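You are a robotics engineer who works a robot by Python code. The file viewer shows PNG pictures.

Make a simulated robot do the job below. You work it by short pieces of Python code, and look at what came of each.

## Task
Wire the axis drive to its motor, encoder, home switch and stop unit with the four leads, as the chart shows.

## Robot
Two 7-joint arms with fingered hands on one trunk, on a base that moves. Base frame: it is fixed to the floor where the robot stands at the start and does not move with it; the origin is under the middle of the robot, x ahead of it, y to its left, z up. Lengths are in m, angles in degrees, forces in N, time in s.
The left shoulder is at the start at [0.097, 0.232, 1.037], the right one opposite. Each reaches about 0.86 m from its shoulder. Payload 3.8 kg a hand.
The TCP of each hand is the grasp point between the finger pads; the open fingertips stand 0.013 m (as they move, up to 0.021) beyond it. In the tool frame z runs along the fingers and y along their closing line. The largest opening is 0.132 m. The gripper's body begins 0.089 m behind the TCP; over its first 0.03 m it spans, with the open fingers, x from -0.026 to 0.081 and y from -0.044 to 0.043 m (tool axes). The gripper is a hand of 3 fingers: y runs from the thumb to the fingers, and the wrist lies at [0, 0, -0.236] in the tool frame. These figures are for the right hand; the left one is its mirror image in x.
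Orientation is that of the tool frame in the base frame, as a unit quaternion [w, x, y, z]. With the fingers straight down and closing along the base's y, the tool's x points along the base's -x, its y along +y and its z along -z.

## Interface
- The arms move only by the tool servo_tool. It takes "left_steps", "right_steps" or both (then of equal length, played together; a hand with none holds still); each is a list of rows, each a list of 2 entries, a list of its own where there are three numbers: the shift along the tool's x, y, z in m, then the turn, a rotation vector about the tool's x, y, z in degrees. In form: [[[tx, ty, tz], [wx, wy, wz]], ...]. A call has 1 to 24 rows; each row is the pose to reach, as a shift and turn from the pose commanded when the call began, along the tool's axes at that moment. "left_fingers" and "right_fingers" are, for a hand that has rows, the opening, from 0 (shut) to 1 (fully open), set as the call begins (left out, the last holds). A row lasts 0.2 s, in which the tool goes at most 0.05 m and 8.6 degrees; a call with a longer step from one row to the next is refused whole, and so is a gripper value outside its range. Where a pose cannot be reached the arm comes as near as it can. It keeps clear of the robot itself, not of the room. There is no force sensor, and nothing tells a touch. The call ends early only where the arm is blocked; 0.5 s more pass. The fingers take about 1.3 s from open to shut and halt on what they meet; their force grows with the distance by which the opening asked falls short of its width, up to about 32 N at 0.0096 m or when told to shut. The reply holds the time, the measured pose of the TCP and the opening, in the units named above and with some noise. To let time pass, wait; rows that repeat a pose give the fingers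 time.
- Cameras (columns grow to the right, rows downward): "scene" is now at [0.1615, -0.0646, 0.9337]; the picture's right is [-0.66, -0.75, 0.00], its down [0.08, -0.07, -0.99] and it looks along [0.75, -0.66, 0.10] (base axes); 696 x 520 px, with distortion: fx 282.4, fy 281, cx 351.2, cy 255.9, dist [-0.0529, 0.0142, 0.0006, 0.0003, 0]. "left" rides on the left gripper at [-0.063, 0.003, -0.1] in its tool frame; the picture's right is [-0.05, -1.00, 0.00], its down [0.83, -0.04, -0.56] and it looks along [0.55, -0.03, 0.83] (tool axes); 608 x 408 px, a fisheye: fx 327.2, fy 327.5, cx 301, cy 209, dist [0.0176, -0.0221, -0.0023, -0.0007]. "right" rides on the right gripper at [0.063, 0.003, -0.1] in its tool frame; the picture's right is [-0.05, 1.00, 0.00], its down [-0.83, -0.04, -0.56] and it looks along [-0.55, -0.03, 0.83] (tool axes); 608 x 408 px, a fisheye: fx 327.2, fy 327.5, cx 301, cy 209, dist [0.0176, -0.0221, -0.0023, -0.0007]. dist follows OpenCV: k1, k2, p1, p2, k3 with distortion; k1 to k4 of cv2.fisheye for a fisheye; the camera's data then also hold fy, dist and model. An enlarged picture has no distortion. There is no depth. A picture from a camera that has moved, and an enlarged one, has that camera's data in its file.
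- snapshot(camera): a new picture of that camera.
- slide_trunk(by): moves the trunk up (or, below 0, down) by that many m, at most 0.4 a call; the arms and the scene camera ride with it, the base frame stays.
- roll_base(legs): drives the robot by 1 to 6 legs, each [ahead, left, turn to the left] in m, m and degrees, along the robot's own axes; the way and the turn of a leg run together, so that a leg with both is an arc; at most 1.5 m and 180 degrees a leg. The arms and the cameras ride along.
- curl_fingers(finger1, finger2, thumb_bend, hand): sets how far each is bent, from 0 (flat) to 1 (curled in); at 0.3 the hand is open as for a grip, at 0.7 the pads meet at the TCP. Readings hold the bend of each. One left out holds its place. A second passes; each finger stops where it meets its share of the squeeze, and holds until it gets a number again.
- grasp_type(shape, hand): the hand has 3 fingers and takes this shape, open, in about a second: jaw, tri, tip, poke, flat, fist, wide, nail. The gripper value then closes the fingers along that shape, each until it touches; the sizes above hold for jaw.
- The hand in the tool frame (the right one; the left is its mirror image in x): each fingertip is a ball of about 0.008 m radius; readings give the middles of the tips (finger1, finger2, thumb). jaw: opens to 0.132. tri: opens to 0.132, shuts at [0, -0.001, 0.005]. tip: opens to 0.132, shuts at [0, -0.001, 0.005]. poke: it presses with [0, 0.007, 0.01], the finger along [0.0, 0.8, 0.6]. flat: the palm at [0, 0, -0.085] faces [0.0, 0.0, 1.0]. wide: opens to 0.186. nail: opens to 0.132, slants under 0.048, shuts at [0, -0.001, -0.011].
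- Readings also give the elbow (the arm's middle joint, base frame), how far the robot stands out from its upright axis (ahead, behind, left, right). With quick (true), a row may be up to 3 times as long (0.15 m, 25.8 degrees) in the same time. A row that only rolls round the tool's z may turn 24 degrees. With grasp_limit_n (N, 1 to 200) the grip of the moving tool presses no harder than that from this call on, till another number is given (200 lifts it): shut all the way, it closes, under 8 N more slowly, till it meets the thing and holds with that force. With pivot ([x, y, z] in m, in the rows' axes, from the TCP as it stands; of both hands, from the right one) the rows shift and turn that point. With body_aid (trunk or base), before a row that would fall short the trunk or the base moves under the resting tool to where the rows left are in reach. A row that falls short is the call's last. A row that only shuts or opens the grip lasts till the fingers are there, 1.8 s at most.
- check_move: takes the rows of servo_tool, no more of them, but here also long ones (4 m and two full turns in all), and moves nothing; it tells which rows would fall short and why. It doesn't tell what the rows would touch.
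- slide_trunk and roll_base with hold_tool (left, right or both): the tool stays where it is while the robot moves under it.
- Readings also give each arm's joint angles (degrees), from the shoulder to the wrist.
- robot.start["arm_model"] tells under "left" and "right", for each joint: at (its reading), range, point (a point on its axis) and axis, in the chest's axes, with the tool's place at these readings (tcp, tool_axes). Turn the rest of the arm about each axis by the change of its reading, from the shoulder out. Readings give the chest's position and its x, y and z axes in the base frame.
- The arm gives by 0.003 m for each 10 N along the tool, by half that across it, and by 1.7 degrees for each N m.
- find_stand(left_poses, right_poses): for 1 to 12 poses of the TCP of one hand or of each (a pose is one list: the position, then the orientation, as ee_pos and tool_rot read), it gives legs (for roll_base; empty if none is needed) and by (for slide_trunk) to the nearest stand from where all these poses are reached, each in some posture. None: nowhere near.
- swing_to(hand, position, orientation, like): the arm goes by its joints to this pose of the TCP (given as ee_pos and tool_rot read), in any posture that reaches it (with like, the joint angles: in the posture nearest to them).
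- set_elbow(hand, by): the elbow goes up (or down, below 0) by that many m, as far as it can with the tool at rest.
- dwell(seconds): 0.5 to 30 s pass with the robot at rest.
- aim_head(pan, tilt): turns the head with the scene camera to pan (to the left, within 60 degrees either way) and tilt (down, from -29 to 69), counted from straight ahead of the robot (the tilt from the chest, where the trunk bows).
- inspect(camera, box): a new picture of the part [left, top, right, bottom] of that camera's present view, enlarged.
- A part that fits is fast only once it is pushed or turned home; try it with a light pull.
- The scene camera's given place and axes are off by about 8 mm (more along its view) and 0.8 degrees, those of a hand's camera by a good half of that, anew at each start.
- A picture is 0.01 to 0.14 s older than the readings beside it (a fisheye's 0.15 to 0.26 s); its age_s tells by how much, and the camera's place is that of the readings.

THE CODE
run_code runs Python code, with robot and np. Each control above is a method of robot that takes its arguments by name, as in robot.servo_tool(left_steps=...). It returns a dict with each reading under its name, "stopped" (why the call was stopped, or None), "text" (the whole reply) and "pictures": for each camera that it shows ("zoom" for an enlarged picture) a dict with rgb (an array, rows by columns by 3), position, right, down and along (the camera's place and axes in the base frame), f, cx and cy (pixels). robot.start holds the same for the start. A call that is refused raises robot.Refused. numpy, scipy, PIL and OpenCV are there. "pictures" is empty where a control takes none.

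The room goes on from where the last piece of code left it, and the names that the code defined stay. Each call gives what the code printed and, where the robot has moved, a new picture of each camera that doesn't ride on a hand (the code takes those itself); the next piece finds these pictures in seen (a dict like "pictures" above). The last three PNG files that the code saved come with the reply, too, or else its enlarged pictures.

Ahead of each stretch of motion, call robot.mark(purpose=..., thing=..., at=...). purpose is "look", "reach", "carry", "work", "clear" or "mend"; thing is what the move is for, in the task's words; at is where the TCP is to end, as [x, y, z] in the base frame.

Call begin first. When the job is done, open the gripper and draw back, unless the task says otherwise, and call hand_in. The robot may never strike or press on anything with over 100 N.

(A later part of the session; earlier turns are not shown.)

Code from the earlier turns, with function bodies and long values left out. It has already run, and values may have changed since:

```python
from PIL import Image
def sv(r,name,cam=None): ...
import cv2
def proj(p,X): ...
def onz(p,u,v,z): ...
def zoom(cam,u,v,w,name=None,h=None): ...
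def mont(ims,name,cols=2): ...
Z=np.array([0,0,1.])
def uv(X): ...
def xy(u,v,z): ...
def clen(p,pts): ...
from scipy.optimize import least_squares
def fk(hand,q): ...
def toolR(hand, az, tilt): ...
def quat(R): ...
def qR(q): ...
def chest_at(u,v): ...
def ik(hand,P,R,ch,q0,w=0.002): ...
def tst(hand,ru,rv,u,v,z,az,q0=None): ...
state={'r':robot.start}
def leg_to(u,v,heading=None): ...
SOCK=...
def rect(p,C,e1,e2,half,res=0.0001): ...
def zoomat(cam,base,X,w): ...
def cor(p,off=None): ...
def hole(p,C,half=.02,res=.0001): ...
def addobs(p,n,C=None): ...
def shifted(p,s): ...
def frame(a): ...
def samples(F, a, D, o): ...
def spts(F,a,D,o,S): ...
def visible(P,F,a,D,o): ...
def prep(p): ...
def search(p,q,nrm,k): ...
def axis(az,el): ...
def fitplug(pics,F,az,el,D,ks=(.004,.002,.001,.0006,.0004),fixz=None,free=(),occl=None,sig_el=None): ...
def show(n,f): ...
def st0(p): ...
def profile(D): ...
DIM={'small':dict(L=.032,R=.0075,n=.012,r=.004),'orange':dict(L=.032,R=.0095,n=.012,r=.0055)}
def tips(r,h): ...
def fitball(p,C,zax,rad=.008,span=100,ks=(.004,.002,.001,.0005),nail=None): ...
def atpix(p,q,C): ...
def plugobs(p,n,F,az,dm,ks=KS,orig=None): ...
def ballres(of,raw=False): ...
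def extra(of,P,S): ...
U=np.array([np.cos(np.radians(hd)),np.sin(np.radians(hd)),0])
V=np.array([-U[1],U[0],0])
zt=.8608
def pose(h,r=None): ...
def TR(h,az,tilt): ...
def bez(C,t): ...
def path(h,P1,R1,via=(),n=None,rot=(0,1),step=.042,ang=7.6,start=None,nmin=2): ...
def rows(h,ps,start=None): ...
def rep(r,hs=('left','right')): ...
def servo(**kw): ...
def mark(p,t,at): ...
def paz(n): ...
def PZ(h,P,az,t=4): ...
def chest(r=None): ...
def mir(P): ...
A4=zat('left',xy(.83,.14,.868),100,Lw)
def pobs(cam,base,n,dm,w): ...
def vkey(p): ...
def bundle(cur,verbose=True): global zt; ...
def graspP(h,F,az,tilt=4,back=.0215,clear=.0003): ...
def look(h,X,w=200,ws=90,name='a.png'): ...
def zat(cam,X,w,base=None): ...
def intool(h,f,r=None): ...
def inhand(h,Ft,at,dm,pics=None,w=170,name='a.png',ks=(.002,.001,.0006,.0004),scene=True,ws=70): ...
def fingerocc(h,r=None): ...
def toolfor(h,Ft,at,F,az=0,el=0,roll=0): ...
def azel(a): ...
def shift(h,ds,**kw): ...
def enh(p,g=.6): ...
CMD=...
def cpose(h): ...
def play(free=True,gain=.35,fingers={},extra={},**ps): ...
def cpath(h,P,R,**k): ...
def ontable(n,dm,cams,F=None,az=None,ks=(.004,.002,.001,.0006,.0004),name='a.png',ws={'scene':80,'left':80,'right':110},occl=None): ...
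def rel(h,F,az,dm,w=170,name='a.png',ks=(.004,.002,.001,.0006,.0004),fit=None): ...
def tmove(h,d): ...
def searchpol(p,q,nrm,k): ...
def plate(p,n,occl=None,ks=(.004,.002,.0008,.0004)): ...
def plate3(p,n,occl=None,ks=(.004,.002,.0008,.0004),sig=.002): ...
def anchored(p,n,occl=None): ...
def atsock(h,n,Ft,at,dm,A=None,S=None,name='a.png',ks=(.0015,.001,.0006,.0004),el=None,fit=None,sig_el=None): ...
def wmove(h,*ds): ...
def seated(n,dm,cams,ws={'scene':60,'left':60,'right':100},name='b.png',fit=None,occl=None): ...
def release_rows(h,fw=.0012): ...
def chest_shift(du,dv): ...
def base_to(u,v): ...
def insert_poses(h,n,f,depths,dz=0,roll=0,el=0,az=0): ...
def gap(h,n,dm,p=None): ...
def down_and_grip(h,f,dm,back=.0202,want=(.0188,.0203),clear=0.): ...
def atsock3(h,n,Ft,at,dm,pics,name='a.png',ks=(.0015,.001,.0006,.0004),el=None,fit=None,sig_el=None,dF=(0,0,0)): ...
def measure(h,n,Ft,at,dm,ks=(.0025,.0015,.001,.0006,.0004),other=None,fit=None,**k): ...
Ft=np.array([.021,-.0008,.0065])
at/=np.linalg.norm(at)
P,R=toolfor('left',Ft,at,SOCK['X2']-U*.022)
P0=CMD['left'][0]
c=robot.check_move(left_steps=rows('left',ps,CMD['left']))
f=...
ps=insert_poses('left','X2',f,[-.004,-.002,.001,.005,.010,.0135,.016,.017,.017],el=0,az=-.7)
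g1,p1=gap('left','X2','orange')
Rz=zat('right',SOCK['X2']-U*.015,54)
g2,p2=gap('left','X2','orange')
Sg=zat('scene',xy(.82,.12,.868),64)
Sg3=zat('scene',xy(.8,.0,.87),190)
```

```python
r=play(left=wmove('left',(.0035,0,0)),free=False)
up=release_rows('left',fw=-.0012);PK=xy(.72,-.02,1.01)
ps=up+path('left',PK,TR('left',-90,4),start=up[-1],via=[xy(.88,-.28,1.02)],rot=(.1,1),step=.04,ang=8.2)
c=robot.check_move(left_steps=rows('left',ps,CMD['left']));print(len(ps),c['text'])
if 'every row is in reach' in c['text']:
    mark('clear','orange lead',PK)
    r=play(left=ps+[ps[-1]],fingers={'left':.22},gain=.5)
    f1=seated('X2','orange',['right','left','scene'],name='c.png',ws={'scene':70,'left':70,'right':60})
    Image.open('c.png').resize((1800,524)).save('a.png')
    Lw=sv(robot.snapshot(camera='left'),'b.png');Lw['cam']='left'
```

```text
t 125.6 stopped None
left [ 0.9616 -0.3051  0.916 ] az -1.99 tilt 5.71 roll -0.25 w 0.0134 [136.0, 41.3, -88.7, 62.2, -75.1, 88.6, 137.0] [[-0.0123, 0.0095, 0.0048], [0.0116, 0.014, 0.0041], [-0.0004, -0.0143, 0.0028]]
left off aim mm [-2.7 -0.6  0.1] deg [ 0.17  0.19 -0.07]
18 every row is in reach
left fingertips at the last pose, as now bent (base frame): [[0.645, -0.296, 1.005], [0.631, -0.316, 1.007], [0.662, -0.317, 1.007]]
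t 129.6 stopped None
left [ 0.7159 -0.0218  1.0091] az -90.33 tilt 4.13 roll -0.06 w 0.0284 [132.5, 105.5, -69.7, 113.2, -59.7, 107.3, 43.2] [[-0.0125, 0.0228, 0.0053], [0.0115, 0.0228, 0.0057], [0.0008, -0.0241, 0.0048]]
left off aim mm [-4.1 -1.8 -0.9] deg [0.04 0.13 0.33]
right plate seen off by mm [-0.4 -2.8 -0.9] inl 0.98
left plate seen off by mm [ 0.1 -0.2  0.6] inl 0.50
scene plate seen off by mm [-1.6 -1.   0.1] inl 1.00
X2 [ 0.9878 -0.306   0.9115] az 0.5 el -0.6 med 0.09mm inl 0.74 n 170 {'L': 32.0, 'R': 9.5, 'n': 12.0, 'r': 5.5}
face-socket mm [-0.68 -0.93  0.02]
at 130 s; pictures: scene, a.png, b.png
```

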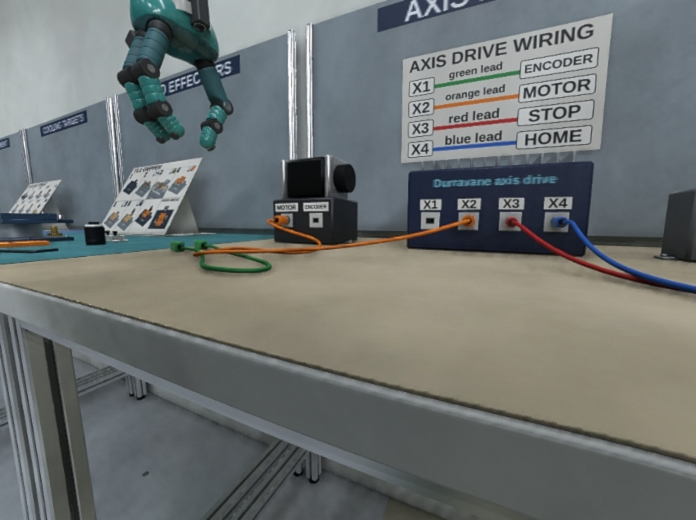

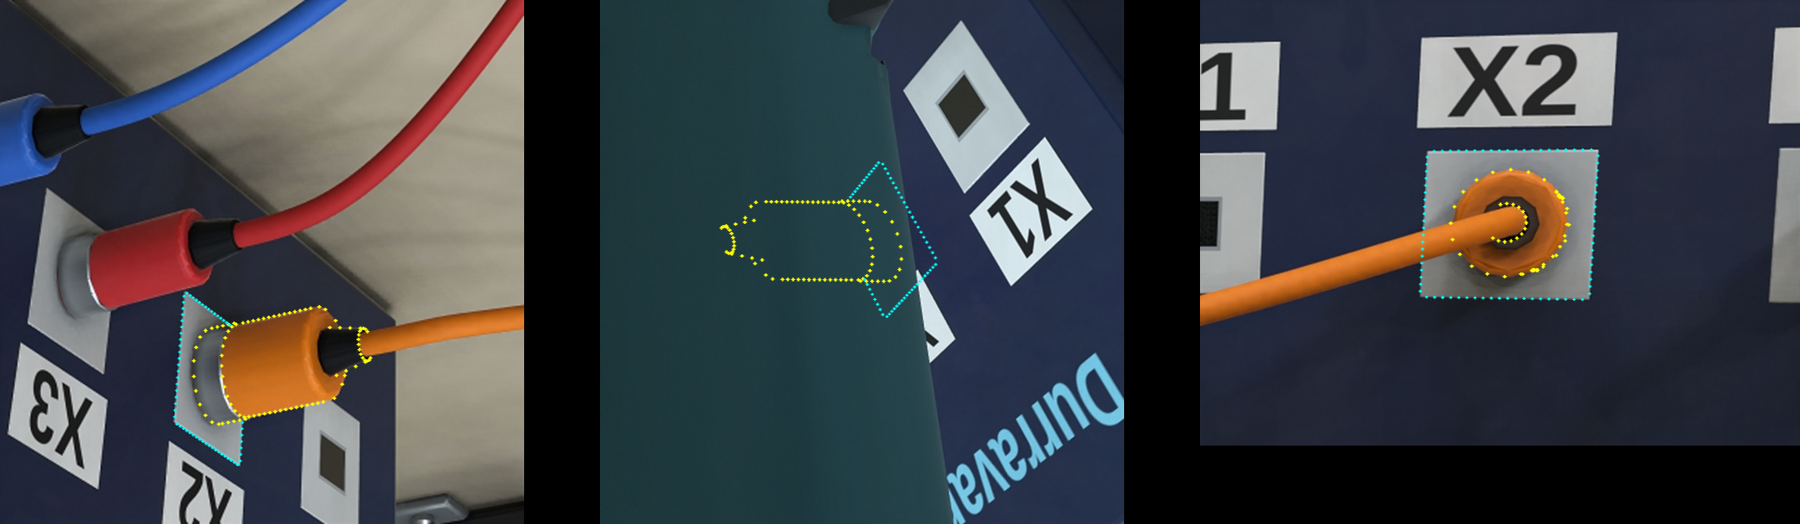

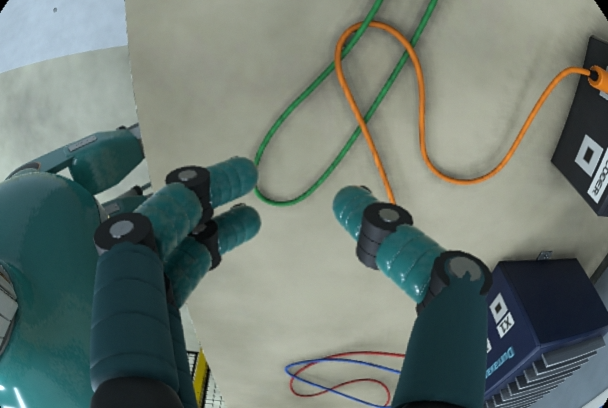

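```python
C1=zoom('left',385,70,138);C1['cam']='left'
def topview(p,uc,vc,half,z,res=.0005): return rect(cor(p),xy(uc,vc,z),-V,-U,half,res)
Image.fromarray(C1['rgb']).save('a.png');Image.fromarray(topview(Lw,.8,-.05,.22,zt+.004,.0006)).save('b.png')
```

```text
at 130 s; pictures: a.png, b.png
```

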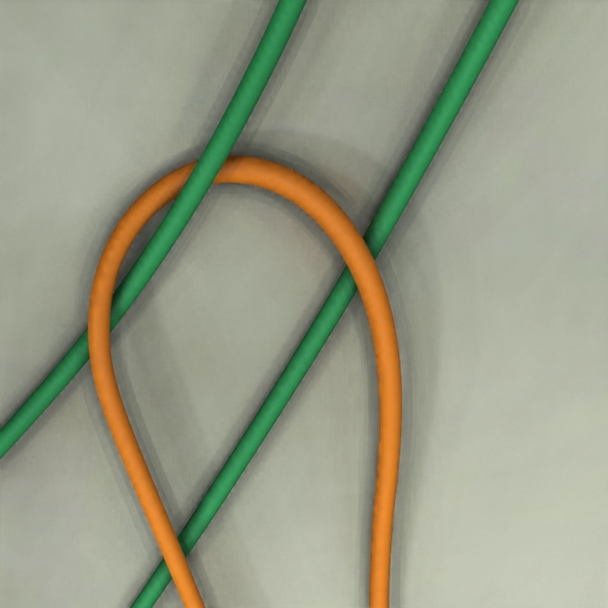

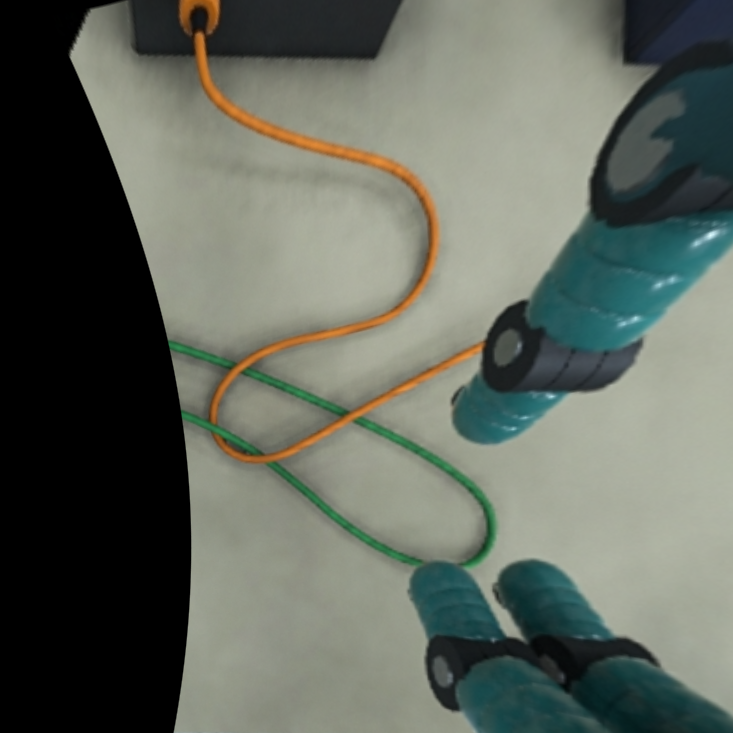

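```python
mark('reach','green lead',xy(.84,.12,.875))
r=base_to(.318,.025)
r=robot.aim_head(pan=0,tilt=8);state['r']=r
Lw=sv(robot.snapshot(camera='left'),'b.png');Lw['cam']='left'
Gs=zat('scene',xy(.825,.13,.868),90);Gl=zat('left',xy(.825,.13,.868),100);Gr=zat('right',xy(.825,.13,.868),70)
mont([Gs,Gl,Gr],'c.png',3);Image.open('c.png').resize((1800,524)).save('a.png')
```

```text
[0.002661247650936335, 0.39530669125064993, 0.0]
base [0.3213 0.0215 0.    ] -24.0 None
t 133.4 stopped None
left [0.7214 0.372  1.009 ] az -90.64 tilt 4.23 roll -0.01 w 0.0284 [132.6, 105.4, -69.7, 113.1, -59.7, 107.4, 43.4] [[-0.0125, 0.0228, 0.0053], [0.0115, 0.0228, 0.0057], [0.0008, -0.0241, 0.0048]]
right [ 0.746  -0.2898  1.0033] az 65.31 tilt 3.85 roll 0.14 w 0.0267 [120.7, 98.9, -56.9, 112.3, -62.8, 106.4, 73.7] [[0.0116, 0.0211, 0.0051], [-0.0117, 0.0215, 0.0057], [0.0001, -0.022, 0.0038]]
at 135 s; pictures: scene, b.png, a.png
```

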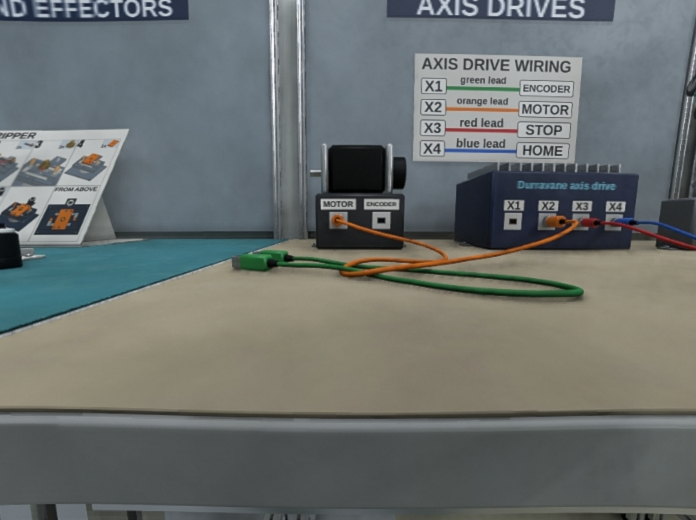

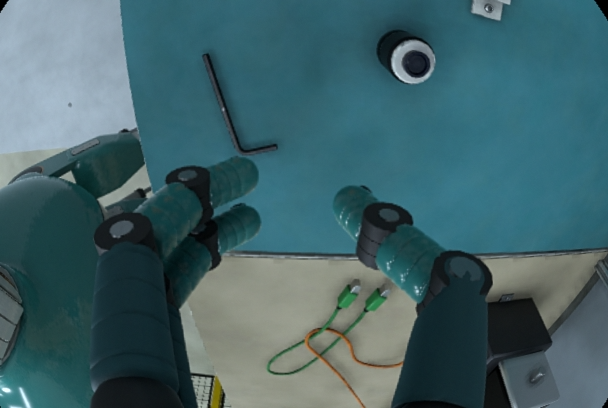

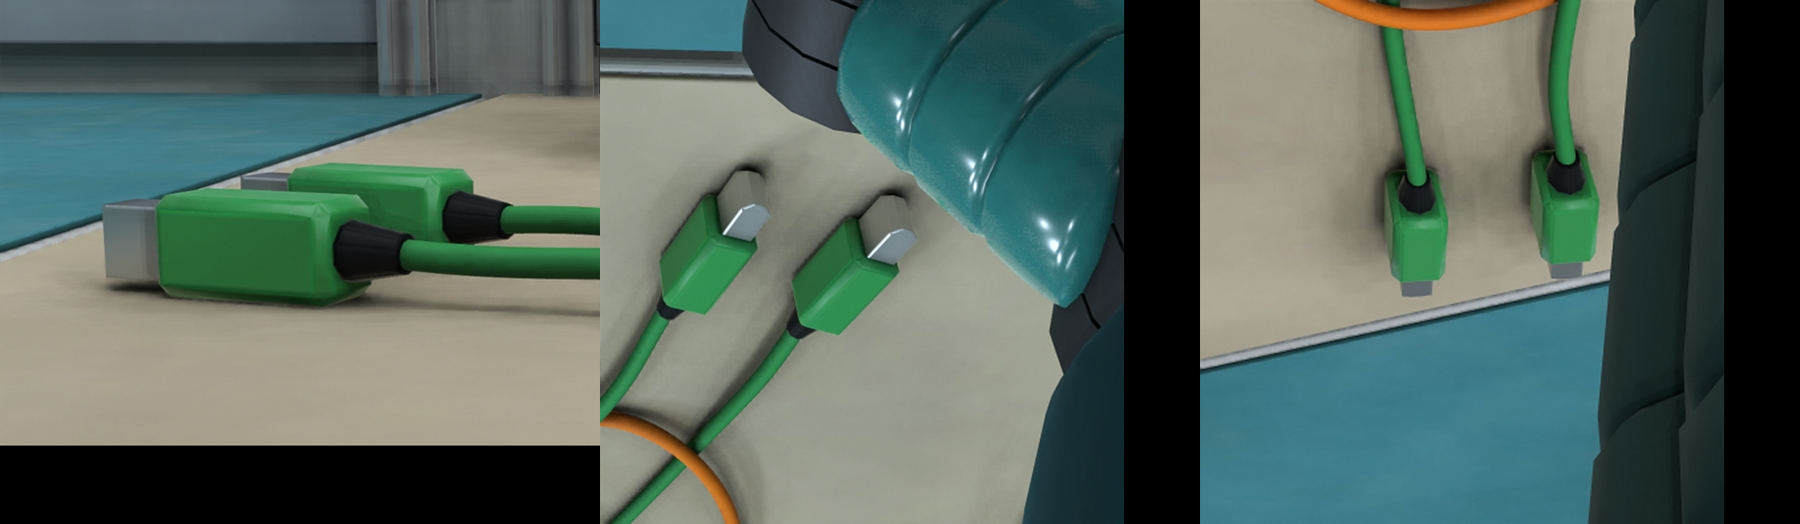

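```python
from scipy.spatial import ConvexHull
import itertools
DIM['green']=dict(L=.032,A=.008,B=.0062,n=.012,a=.006,b=.004,R=.006)
def gverts(D):
    L,A,B,n,a,b=[D[k] for k in'LABnab'];c=.0014;body=[];nose=[]
    for sx,sy,sz in itertools.product((0,1),(1,-1),(1,-1)):
        s0,sg=(0,-1) if sx else(-L,1)
        body+=[(s0,sy*(A-c),sz*(B-c)),(s0+sg*c,sy*A,sz*(B-c)),(s0+sg*c,sy*(A-c),sz*B)]
    for sy,sz in itertools.product((1,-1),(1,-1)): nose+=[(0,sy*a,sz*b),(n-.0025,sy*a,sz*b),(n,sy*a,sz*(b-.002))]
    ph=np.linspace(0,2*np.pi,16,endpoint=False);rel_=[(-L,.005*np.cos(p),.005*np.sin(p)) for p in ph]+[(-L-.0095,.0033*np.cos(p),.0033*np.sin(p)) for p in ph]
    return [np.array(x) for x in(body,nose,rel_)]
GH=[ConvexHull(v) for v in gverts(DIM['green'])];GE=[]
for H in GH:
    E=[]
    for i,sx in enumerate(H.simplices):
        for k,j in enumerate(H.neighbors[i]):
            if j>i and H.equations[i,:3]@H.equations[j,:3]<.9999: E.append((*np.delete(sx,k),i,j))
    GE.append(np.array(E))
def gframe(az,el,roll):
    a,e1,e2=frame(axis(az,el));return np.stack([a,np.cos(roll)*e1+np.sin(roll)*e2,-np.sin(roll)*e1+np.cos(roll)*e2],1)
def gsamples(F,M,D,o,occl=None):
    ol=M.T@(o-F);Vs=gverts(D);Hs=[ConvexHull(v) for v in Vs];S=[]
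    for k,(H,E,v) in enumerate(zip(GH,GE,Vs)):
        fr=((ol-v[H.simplices[:,0]])*H.equations[:,:3]).sum(1)>0
        for i0,i1,f0,f1 in E:
            ring=k>0 and abs(v[i0,0]-v[i1,0])<1e-6 and abs(v[i0,0]-v[0,0])<1e-6
            if fr[f0]!=fr[f1] or (k==2 and abs(v[i0,0]-v[i1,0])<1e-6 and (fr[f0] or fr[f1]) and not ring):
                m=max(1,int(np.linalg.norm(v[i0]-v[i1])/.0014));S+=[(k,i0,i1,(j+.5)/m) for j in range(m)]
    S=np.array(S);P,T=gpts(np.zeros(3),np.eye(3),D,S);d=ol-P;d/=np.linalg.norm(d,axis=1)[:,None]
    Q=P[:,None]+d[:,None]*np.arange(.0005,.05,.0005)[None,:,None];hid=np.zeros(len(P),bool)
    for H in Hs: hid|=((Q@H.equations[:,:3].T+H.equations[:,3]).max(2)<-.0001).any(1)
    hid|=((Q[...,0]<-D['L']-.0095)&(np.hypot(Q[...,1],Q[...,2])<.003)).any(1)
    if occl: hid|=occl(F+P@M.T,o)
    return S[~hid]
def gpts(F,M,D,S):
    Vs=gverts(D);off=np.cumsum([0]+[len(v) for v in Vs]);W=np.concatenate(Vs);k=off[S[:,0].astype(int)];A=W[k+S[:,1].astype(int)];B=W[k+S[:,2].astype(int)]
    T=(B-A)/np.linalg.norm(B-A,axis=1)[:,None];return F+(A+(B-A)*S[:,3:4])@M.T,T@M.T
GROLL=[90.]
def fitgreen(pics,F,az,el,D,ks=(.004,.002,.001,.0006,.0004),fixz=None,free=(),occl=None,sig_el=None,roll=None,sig_roll=10):
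    D=dict(D);x=np.r_[F,np.radians([az,el,GROLL[0] if roll is None else roll]),[D[k] for k in free]];x0=x.copy();pcs=[cor(p) for p in pics]
    def un(x): d=dict(D);d.update(zip(free,x[6:]));return x[:3],gframe(*x[3:6]),d
    for kk in ks:
      for rep_ in range(2):
        MM=[];F,M,d=un(x)
        for p,pc in zip(pics,pcs):
            o=pc['position'];S=gsamples(F,M,d,o,occl)
            if len(S)<3: continue
            P,T=gpts(F,M,d,S);q=proj(pc,P);t=proj(pc,P+T*1e-4)-q;t/=np.linalg.norm(t,axis=1)[:,None];n=np.stack([-t[:,1],t[:,0]],1)
            sc=p['f']/((F-o)@pc['along']);dd,ok=search(p,q,n,max(3,kk*sc));MM.append((pc,S[ok],(q+n*dd[:,None])[ok],n[ok],sc))
        def res(x):
            F,M,d=un(x);return np.concatenate([((proj(pc,gpts(F,M,d,S)[0])-q)*n).sum(1)/sc/1e-4 for pc,S,q,n,sc in MM if len(S)])
        def res2(x):
            e=res(x);c=max(1.2,kk/1e-4/5);e=np.sign(e)*c*np.sqrt(np.log1p((e/c)**2))
            return np.r_[e,(x[:3]-x0[:3])/.01,(x[5]-x0[5])/np.radians(sig_roll)*5,[] if fixz is None else [(x[2]-fixz)/2e-5],[] if sig_el is None else [(x[4]-x0[4])/np.radians(sig_el)*5]]
        x=least_squares(res2,x,x_scale=np.r_[[.001]*3,.03,.03,.1,[.001]*len(free)],max_nfev=15).x
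    F,M,d=un(x);e=np.abs(res(x));ims=[]
    for p,pc in zip(pics,pcs):
        im=p['rgb'].copy();S=gsamples(F,M,d,pc['position'],occl)
        if len(S):
          for w in proj(pc,gpts(F,M,d,S)[0]): cv2.circle(im,(int(round(w[0]*8)),int(round(w[1]*8))),11,(255,255,0),-1,cv2.LINE_AA,3)
        ims.append(im)
    print('roll %.1f'%np.degrees(x[5]))
    return dict(F=F,a=M[:,0],M=M,az=np.degrees(x[3]),el=np.degrees(x[4]),roll=np.degrees(x[5]),D=d,ims=ims,med=np.median(e)/10,inl=(e<2).mean(),n=len(e))
k=2088/1800
G1=onz(cor(Gl),(733-600)*k,220*k,zt+.008);G2=onz(cor(Gl),(872-600)*k,245*k,zt+.008);print(uv(G1),uv(G2))
fg1=fitgreen([Gl],G1,66,0,DIM['green'],fixz=zt+.008,sig_el=.1,sig_roll=.1);show('g1',fg1)
fg2=fitgreen([Gl],G2,66,0,DIM['green'],fixz=zt+.008,sig_el=.1,sig_roll=.1);show('g2',fg2)
fs=fitgreen([Gs],fg1['F'],fg1['az'],0,DIM['green'],sig_el=.1,sig_roll=.1);show('g1 scene',fs)
A4f=fitgreen([A4],fg2['F'],fg2['az'],0,DIM['green'],fixz=zt+.008,sig_el=.1,sig_roll=.1,ks=(.005,.003,.002,.001,.0005));A4f=fitgreen([A4],A4f['F'],A4f['az'],0,DIM['green'],fixz=zt+.008,sig_el=.1,sig_roll=.1,ks=(.001,.0005),free='LABnab');show('g2 old',A4f)
mont(fg1['ims']+fg2['ims']+fs['ims']+A4f['ims'],'a.png',2)
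```

```text
[0.7944 0.1393 0.8689] [0.8325 0.1302 0.8689]
roll 90.0
g1 [0.7944 0.1399 0.8689] az 71.5 el -0.0 med 0.12mm inl 0.58 n 113 {'L': 32.0, 'A': 8.0, 'B': 6.2, 'n': 12.0, 'a': 6.0, 'b': 4.0, 'R': 6.0}
roll 90.0
g2 [0.8332 0.1315 0.8689] az 69.1 el -0.0 med 0.11mm inl 0.61 n 114 {'L': 32.0, 'A': 8.0, 'B': 6.2, 'n': 12.0, 'a': 6.0, 'b': 4.0, 'R': 6.0}
roll 90.0
g1 scene [0.7877 0.1372 0.8703] az 72.7 el -0.0 med 0.07mm inl 0.81 n 111 {'L': 32.0, 'A': 8.0, 'B': 6.2, 'n': 12.0, 'a': 6.0, 'b': 4.0, 'R': 6.0}
roll 90.0
roll 90.0
g2 old [0.8349 0.1333 0.8689] az 69.2 el -0.0 med 0.01mm inl 0.84 n 124 {'L': np.float64(32.07), 'A': np.float64(7.68), 'B': np.float64(6.69), 'n': np.float64(13.04), 'a': np.float64(6.97), 'b': np.float64(3.28), 'R': 6.0}
at 135 s; pictures: a.png
```

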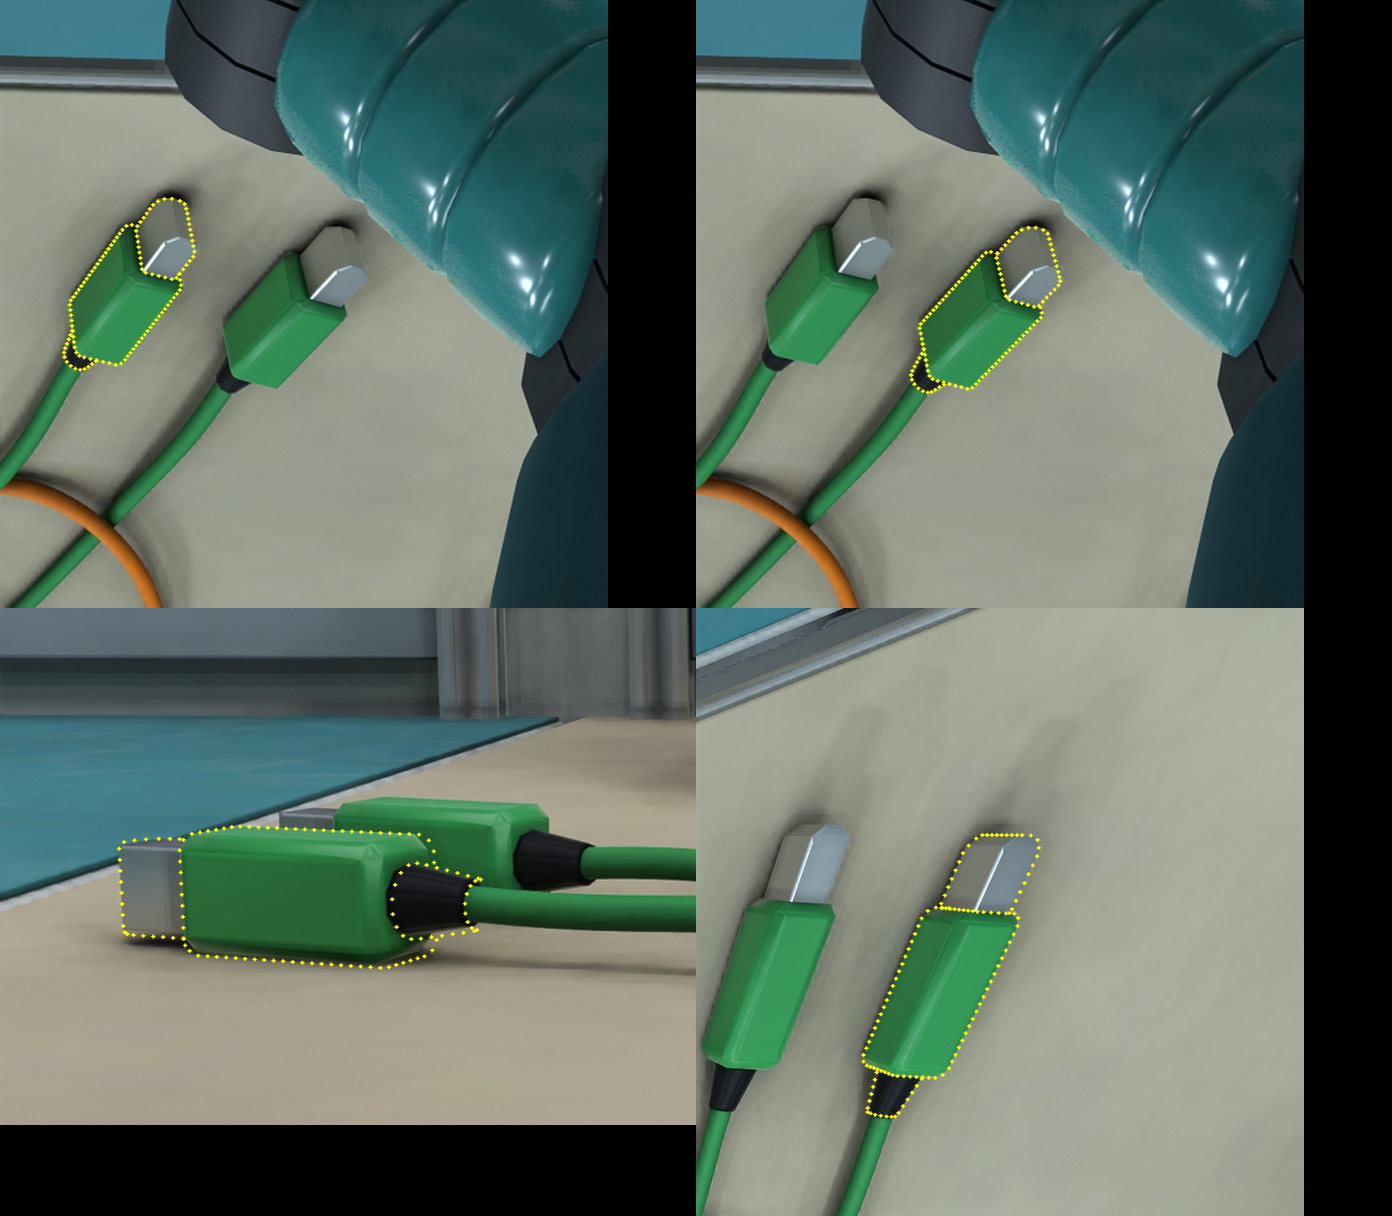

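```python
def nudge(p,f0,F):
    # shift a camera so that its own fit lands on F
    q=dict(cor(p));q['cam']='none';q['position']=q['position']+(F-f0['F']);return q
Dg=dict(DIM['green']);Fg=fg1['F']
for it in range(2):
    ps_=[]
    for p in(Gs,Gl,Gr):
        f0=fitgreen([p],Fg,71.5,0,Dg,fixz=zt+Dg['A'],sig_el=.1,sig_roll=.1,ks=(.003,.0015,.0008,.0004));show(p['cam'],f0);ps_.append(nudge(p,f0,Fg))
    fa=fitgreen(ps_,Fg,71.5,0,Dg,sig_el=.1,sig_roll=.1,ks=(.001,.0006,.0004),free='LABnab');show('all',fa);Dg=fa['D']
mont(fa['ims'],'c.png',3);Image.open('c.png').resize((1800,524)).save('a.png')
```

```text
roll 90.0
scene [0.7979 0.1414 0.8689] az 73.7 el 0.0 med 0.12mm inl 0.83 n 114 {'L': 32.0, 'A': 8.0, 'B': 6.2, 'n': 12.0, 'a': 6.0, 'b': 4.0, 'R': 6.0}
roll 90.0
left [0.7944 0.1399 0.8689] az 71.5 el -0.0 med 0.11mm inl 0.60 n 112 {'L': 32.0, 'A': 8.0, 'B': 6.2, 'n': 12.0, 'a': 6.0, 'b': 4.0, 'R': 6.0}
roll 90.0
right [0.7967 0.1406 0.8689] az 70.6 el -0.0 med 0.22mm inl 0.46 n 110 {'L': 32.0, 'A': 8.0, 'B': 6.2, 'n': 12.0, 'a': 6.0, 'b': 4.0, 'R': 6.0}
roll 90.0
all [0.7942 0.1395 0.8689] az 71.4 el -0.0 med 0.11mm inl 0.71 n 329 {'L': np.float64(31.95), 'A': np.float64(8.31), 'B': np.float64(6.28), 'n': np.float64(12.99), 'a': np.float64(5.91), 'b': np.float64(3.96), 'R': 6.0}
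roll 90.0
scene [0.7955 0.1401 0.8692] az 71.9 el -0.0 med 0.07mm inl 0.83 n 117 {'L': np.float64(31.95), 'A': np.float64(8.31), 'B': np.float64(6.28), 'n': np.float64(12.99), 'a': np.float64(5.91), 'b': np.float64(3.96), 'R': 6.0}
roll 90.0
left [0.7943 0.1401 0.8692] az 71.7 el -0.0 med 0.02mm inl 0.76 n 114 {'L': np.float64(31.95), 'A': np.float64(8.31), 'B': np.float64(6.28), 'n': np.float64(12.99), 'a': np.float64(5.91), 'b': np.float64(3.96), 'R': 6.0}
roll 90.0
right [0.7957 0.1394 0.8692] az 71.2 el 0.0 med 0.21mm inl 0.49 n 108 {'L': np.float64(31.95), 'A': np.float64(8.31), 'B': np.float64(6.28), 'n': np.float64(12.99), 'a': np.float64(5.91), 'b': np.float64(3.96), 'R': 6.0}
roll 90.0
all [0.7944 0.1398 0.8689] az 71.7 el -0.0 med 0.11mm inl 0.72 n 344 {'L': np.float64(31.59), 'A': np.float64(8.17), 'B': np.float64(6.66), 'n': np.float64(13.05), 'a': np.float64(5.82), 'b': np.float64(4.05), 'R': 6.0}
at 135 s; pictures: a.png
```

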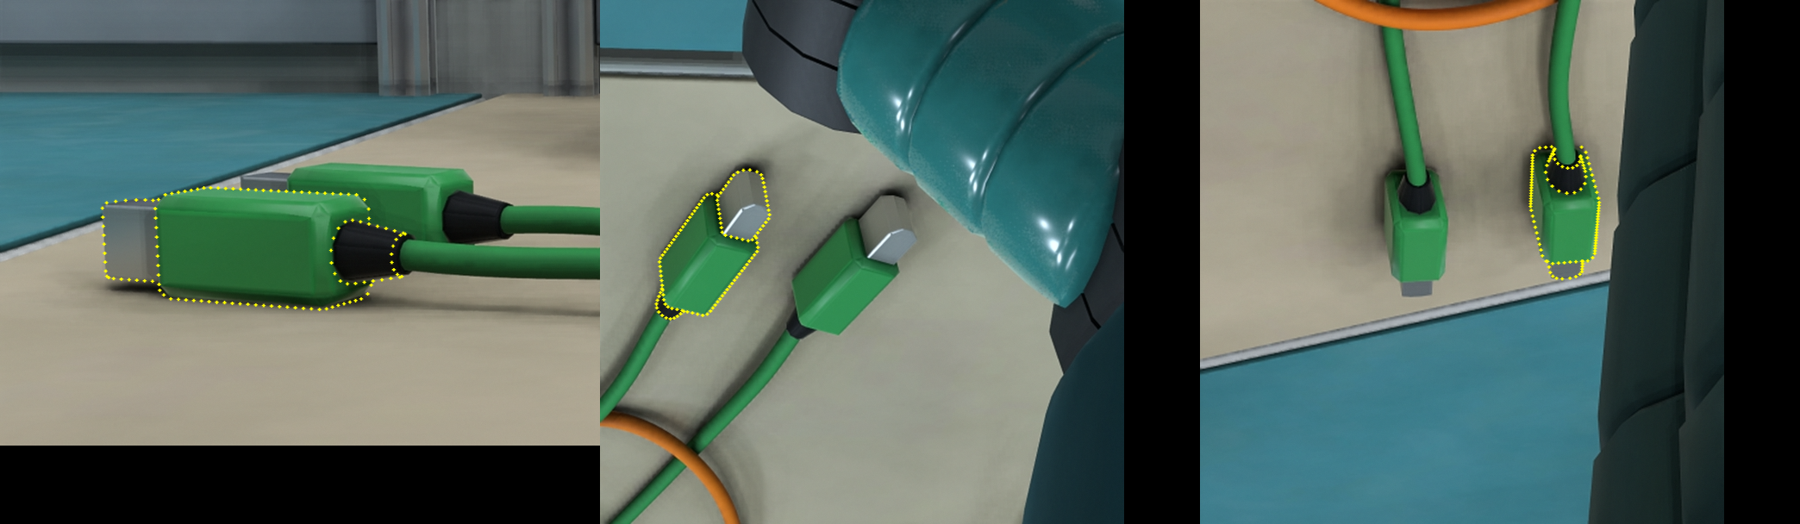

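```python
DIM['green']=dict(L=.032,A=.008,B=.0062,n=.013,a=.006,b=.004,R=.0059)
g1F,g1az=xy(.7948,.1398,zt+.008),71.7;g2F,g2az=xy(.8337,.1314,zt+.008),69.2
def thumb_over(F,az,sgn,hgt,th):
    a=axis(np.radians(az),0);e=np.cross(Z,a)*sgn;B=F-a*.0175+e*.0015;B=B+Z*(zt+hgt-B[2]);R=TR('right',-19.5,0)
    return B-R@th,R,e
th=np.array([0,-.0615,.0042]);P,R,e=thumb_over(g1F,g1az,1,.030,th);print(uv(P),uv(e))
ps=cpath('right',P,R,via=[xy(.76,.05,1.02),P+Z*.08],rot=(0,.8),step=.04);ps+=[ps[-1]]
c=robot.check_move(right_steps=rows('right',ps,CMD['right']));print(len(ps),c['text'])
if 'every row is in reach' in c['text']:
    mark('reach','green lead',P-Z*.006)
    r=play(right=ps,fingers={'right':.8},gain=.5)
    T,R_=tips(r,'right');print(uv(T))
    Gs=zat('scene',g1F-V*.015+Z*.008,90);Gr=zat('right',g1F*.5+g2F*.5-V*.015,170);Gl=zat('left',g1F*.5+g2F*.5-V*.015,100)
    mont([Gs,Gr,Gl],'c.png',3);Image.open('c.png').resize((1800,524)).save('a.png')
```

```text
[0.8084 0.1816 0.8951] [-0.9494  0.314   0.    ]
18 every row is in reach
right fingertips at the last pose, as now bent (base frame): [[0.819, -0.14, 0.891], [0.836, -0.156, 0.89], [0.798, -0.179, 0.891]]
t 138.5 stopped None
right [0.808  0.1811 0.896 ] az -19.59 tilt 0.02 roll 0.26 w 0.1040 [159.2, 13.0, -117.8, 63.5, -35.1, 71.9, 172.7] [[0.0114, 0.0618, 0.005], [-0.0123, 0.0614, 0.0052], [0.0002, -0.0621, 0.0045]]
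right off aim mm [-0.4 -0.6  0.9] deg [-0.26 -0.02  0.09]
[[0.8179 0.2431 0.8913]
 [0.8401 0.2348 0.8911]
 [0.787  0.1227 0.8912]]
at 139 s; pictures: scene, a.png
```

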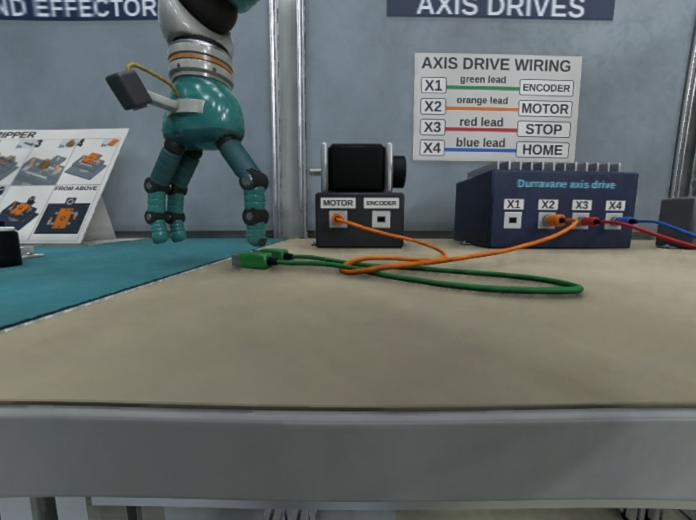

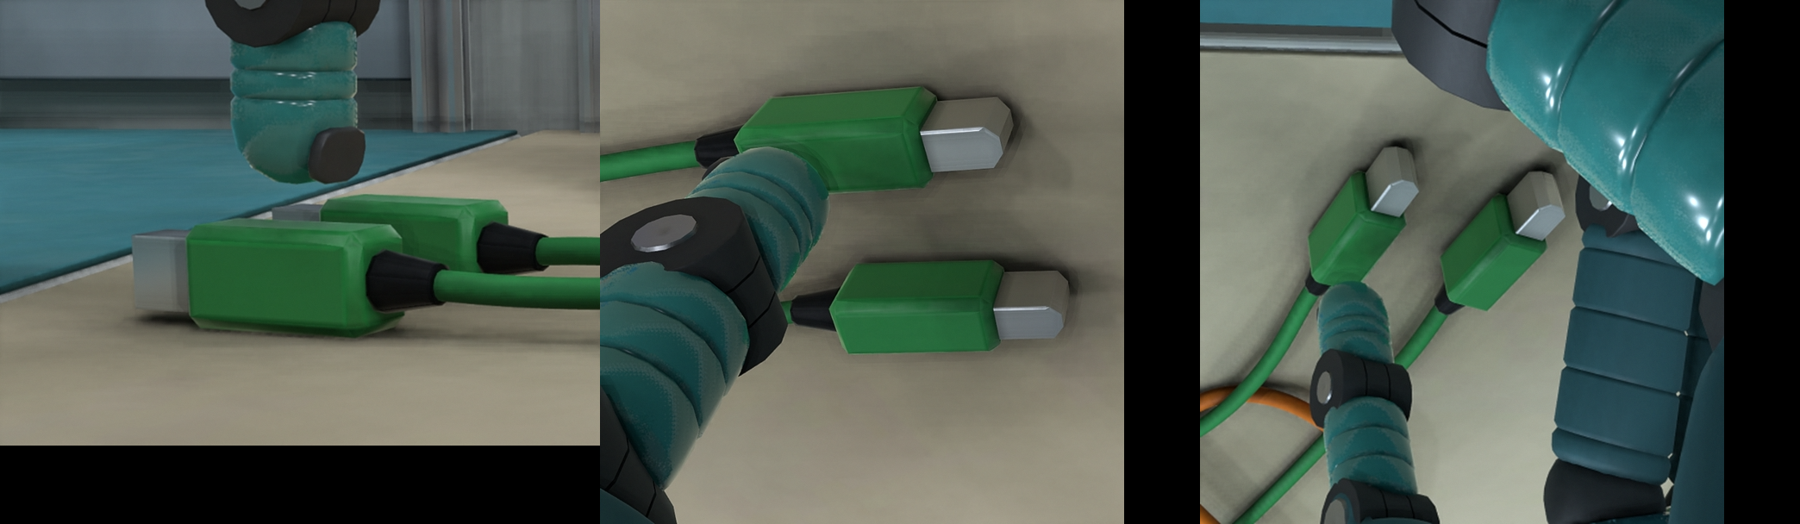

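```python
ps_={c:robot.snapshot(camera=c)['pictures'][c] for c in ['scene','left','right']}
Image.fromarray(ps_['scene']['rgb']).save('s.png')
G=(g1F+g2F)/2-axis(np.radians(70),0)*.016
za=[zat('scene',G,110),zat('left',G,140),zat('right',G,260)]
mont([enh(p,.8) for p in za],'a.png',2)
Image.fromarray(np.hstack([ps_['left']['rgb'],ps_['right']['rgb']])).save('b.png')
print(uv(pose('right')[0]),uv(CMD['right'][0]))
```

```text
[0.808  0.1811 0.896 ] [0.8082 0.1814 0.8955]
at 139 s; pictures: s.png, a.png, b.png
```

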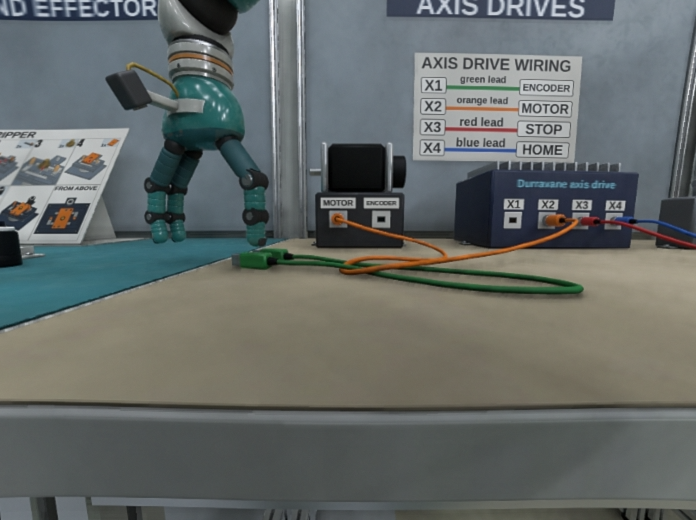

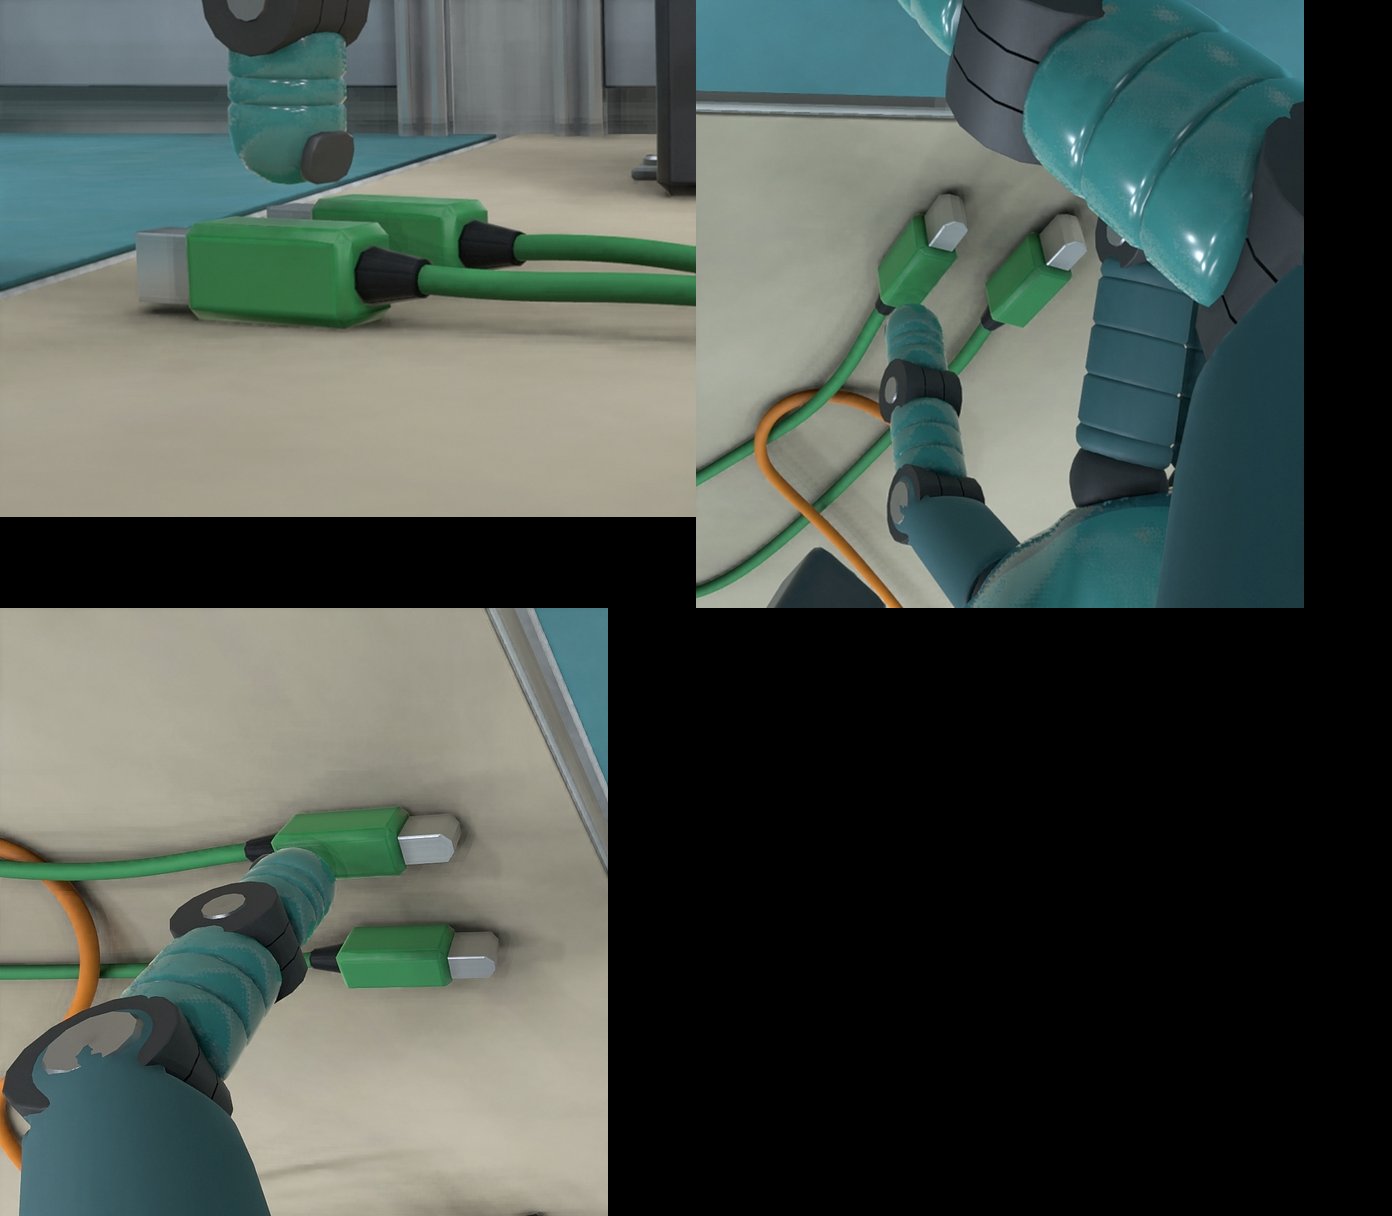

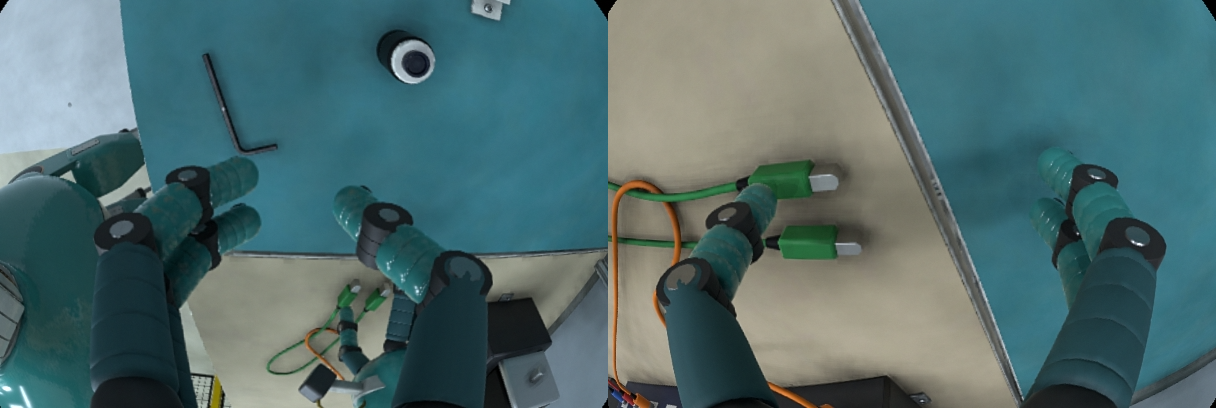

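```python
a1=axis(np.radians(71.7),0);a2=axis(np.radians(69.2),0)
za=[zat('left',g1F+a1*.005,50),zat('left',g2F+a2*.005,50),zat('right',g1F+a1*.005,68),zat('right',g2F+a2*.005,68),zat('scene',SOCK['ENC'],40),zat('scene',SOCK['X1'],40)]
mont([enh(p,.8) for p in za],'a.png',3)
```

```text
at 139 s; pictures: none, as the robot has not moved
```

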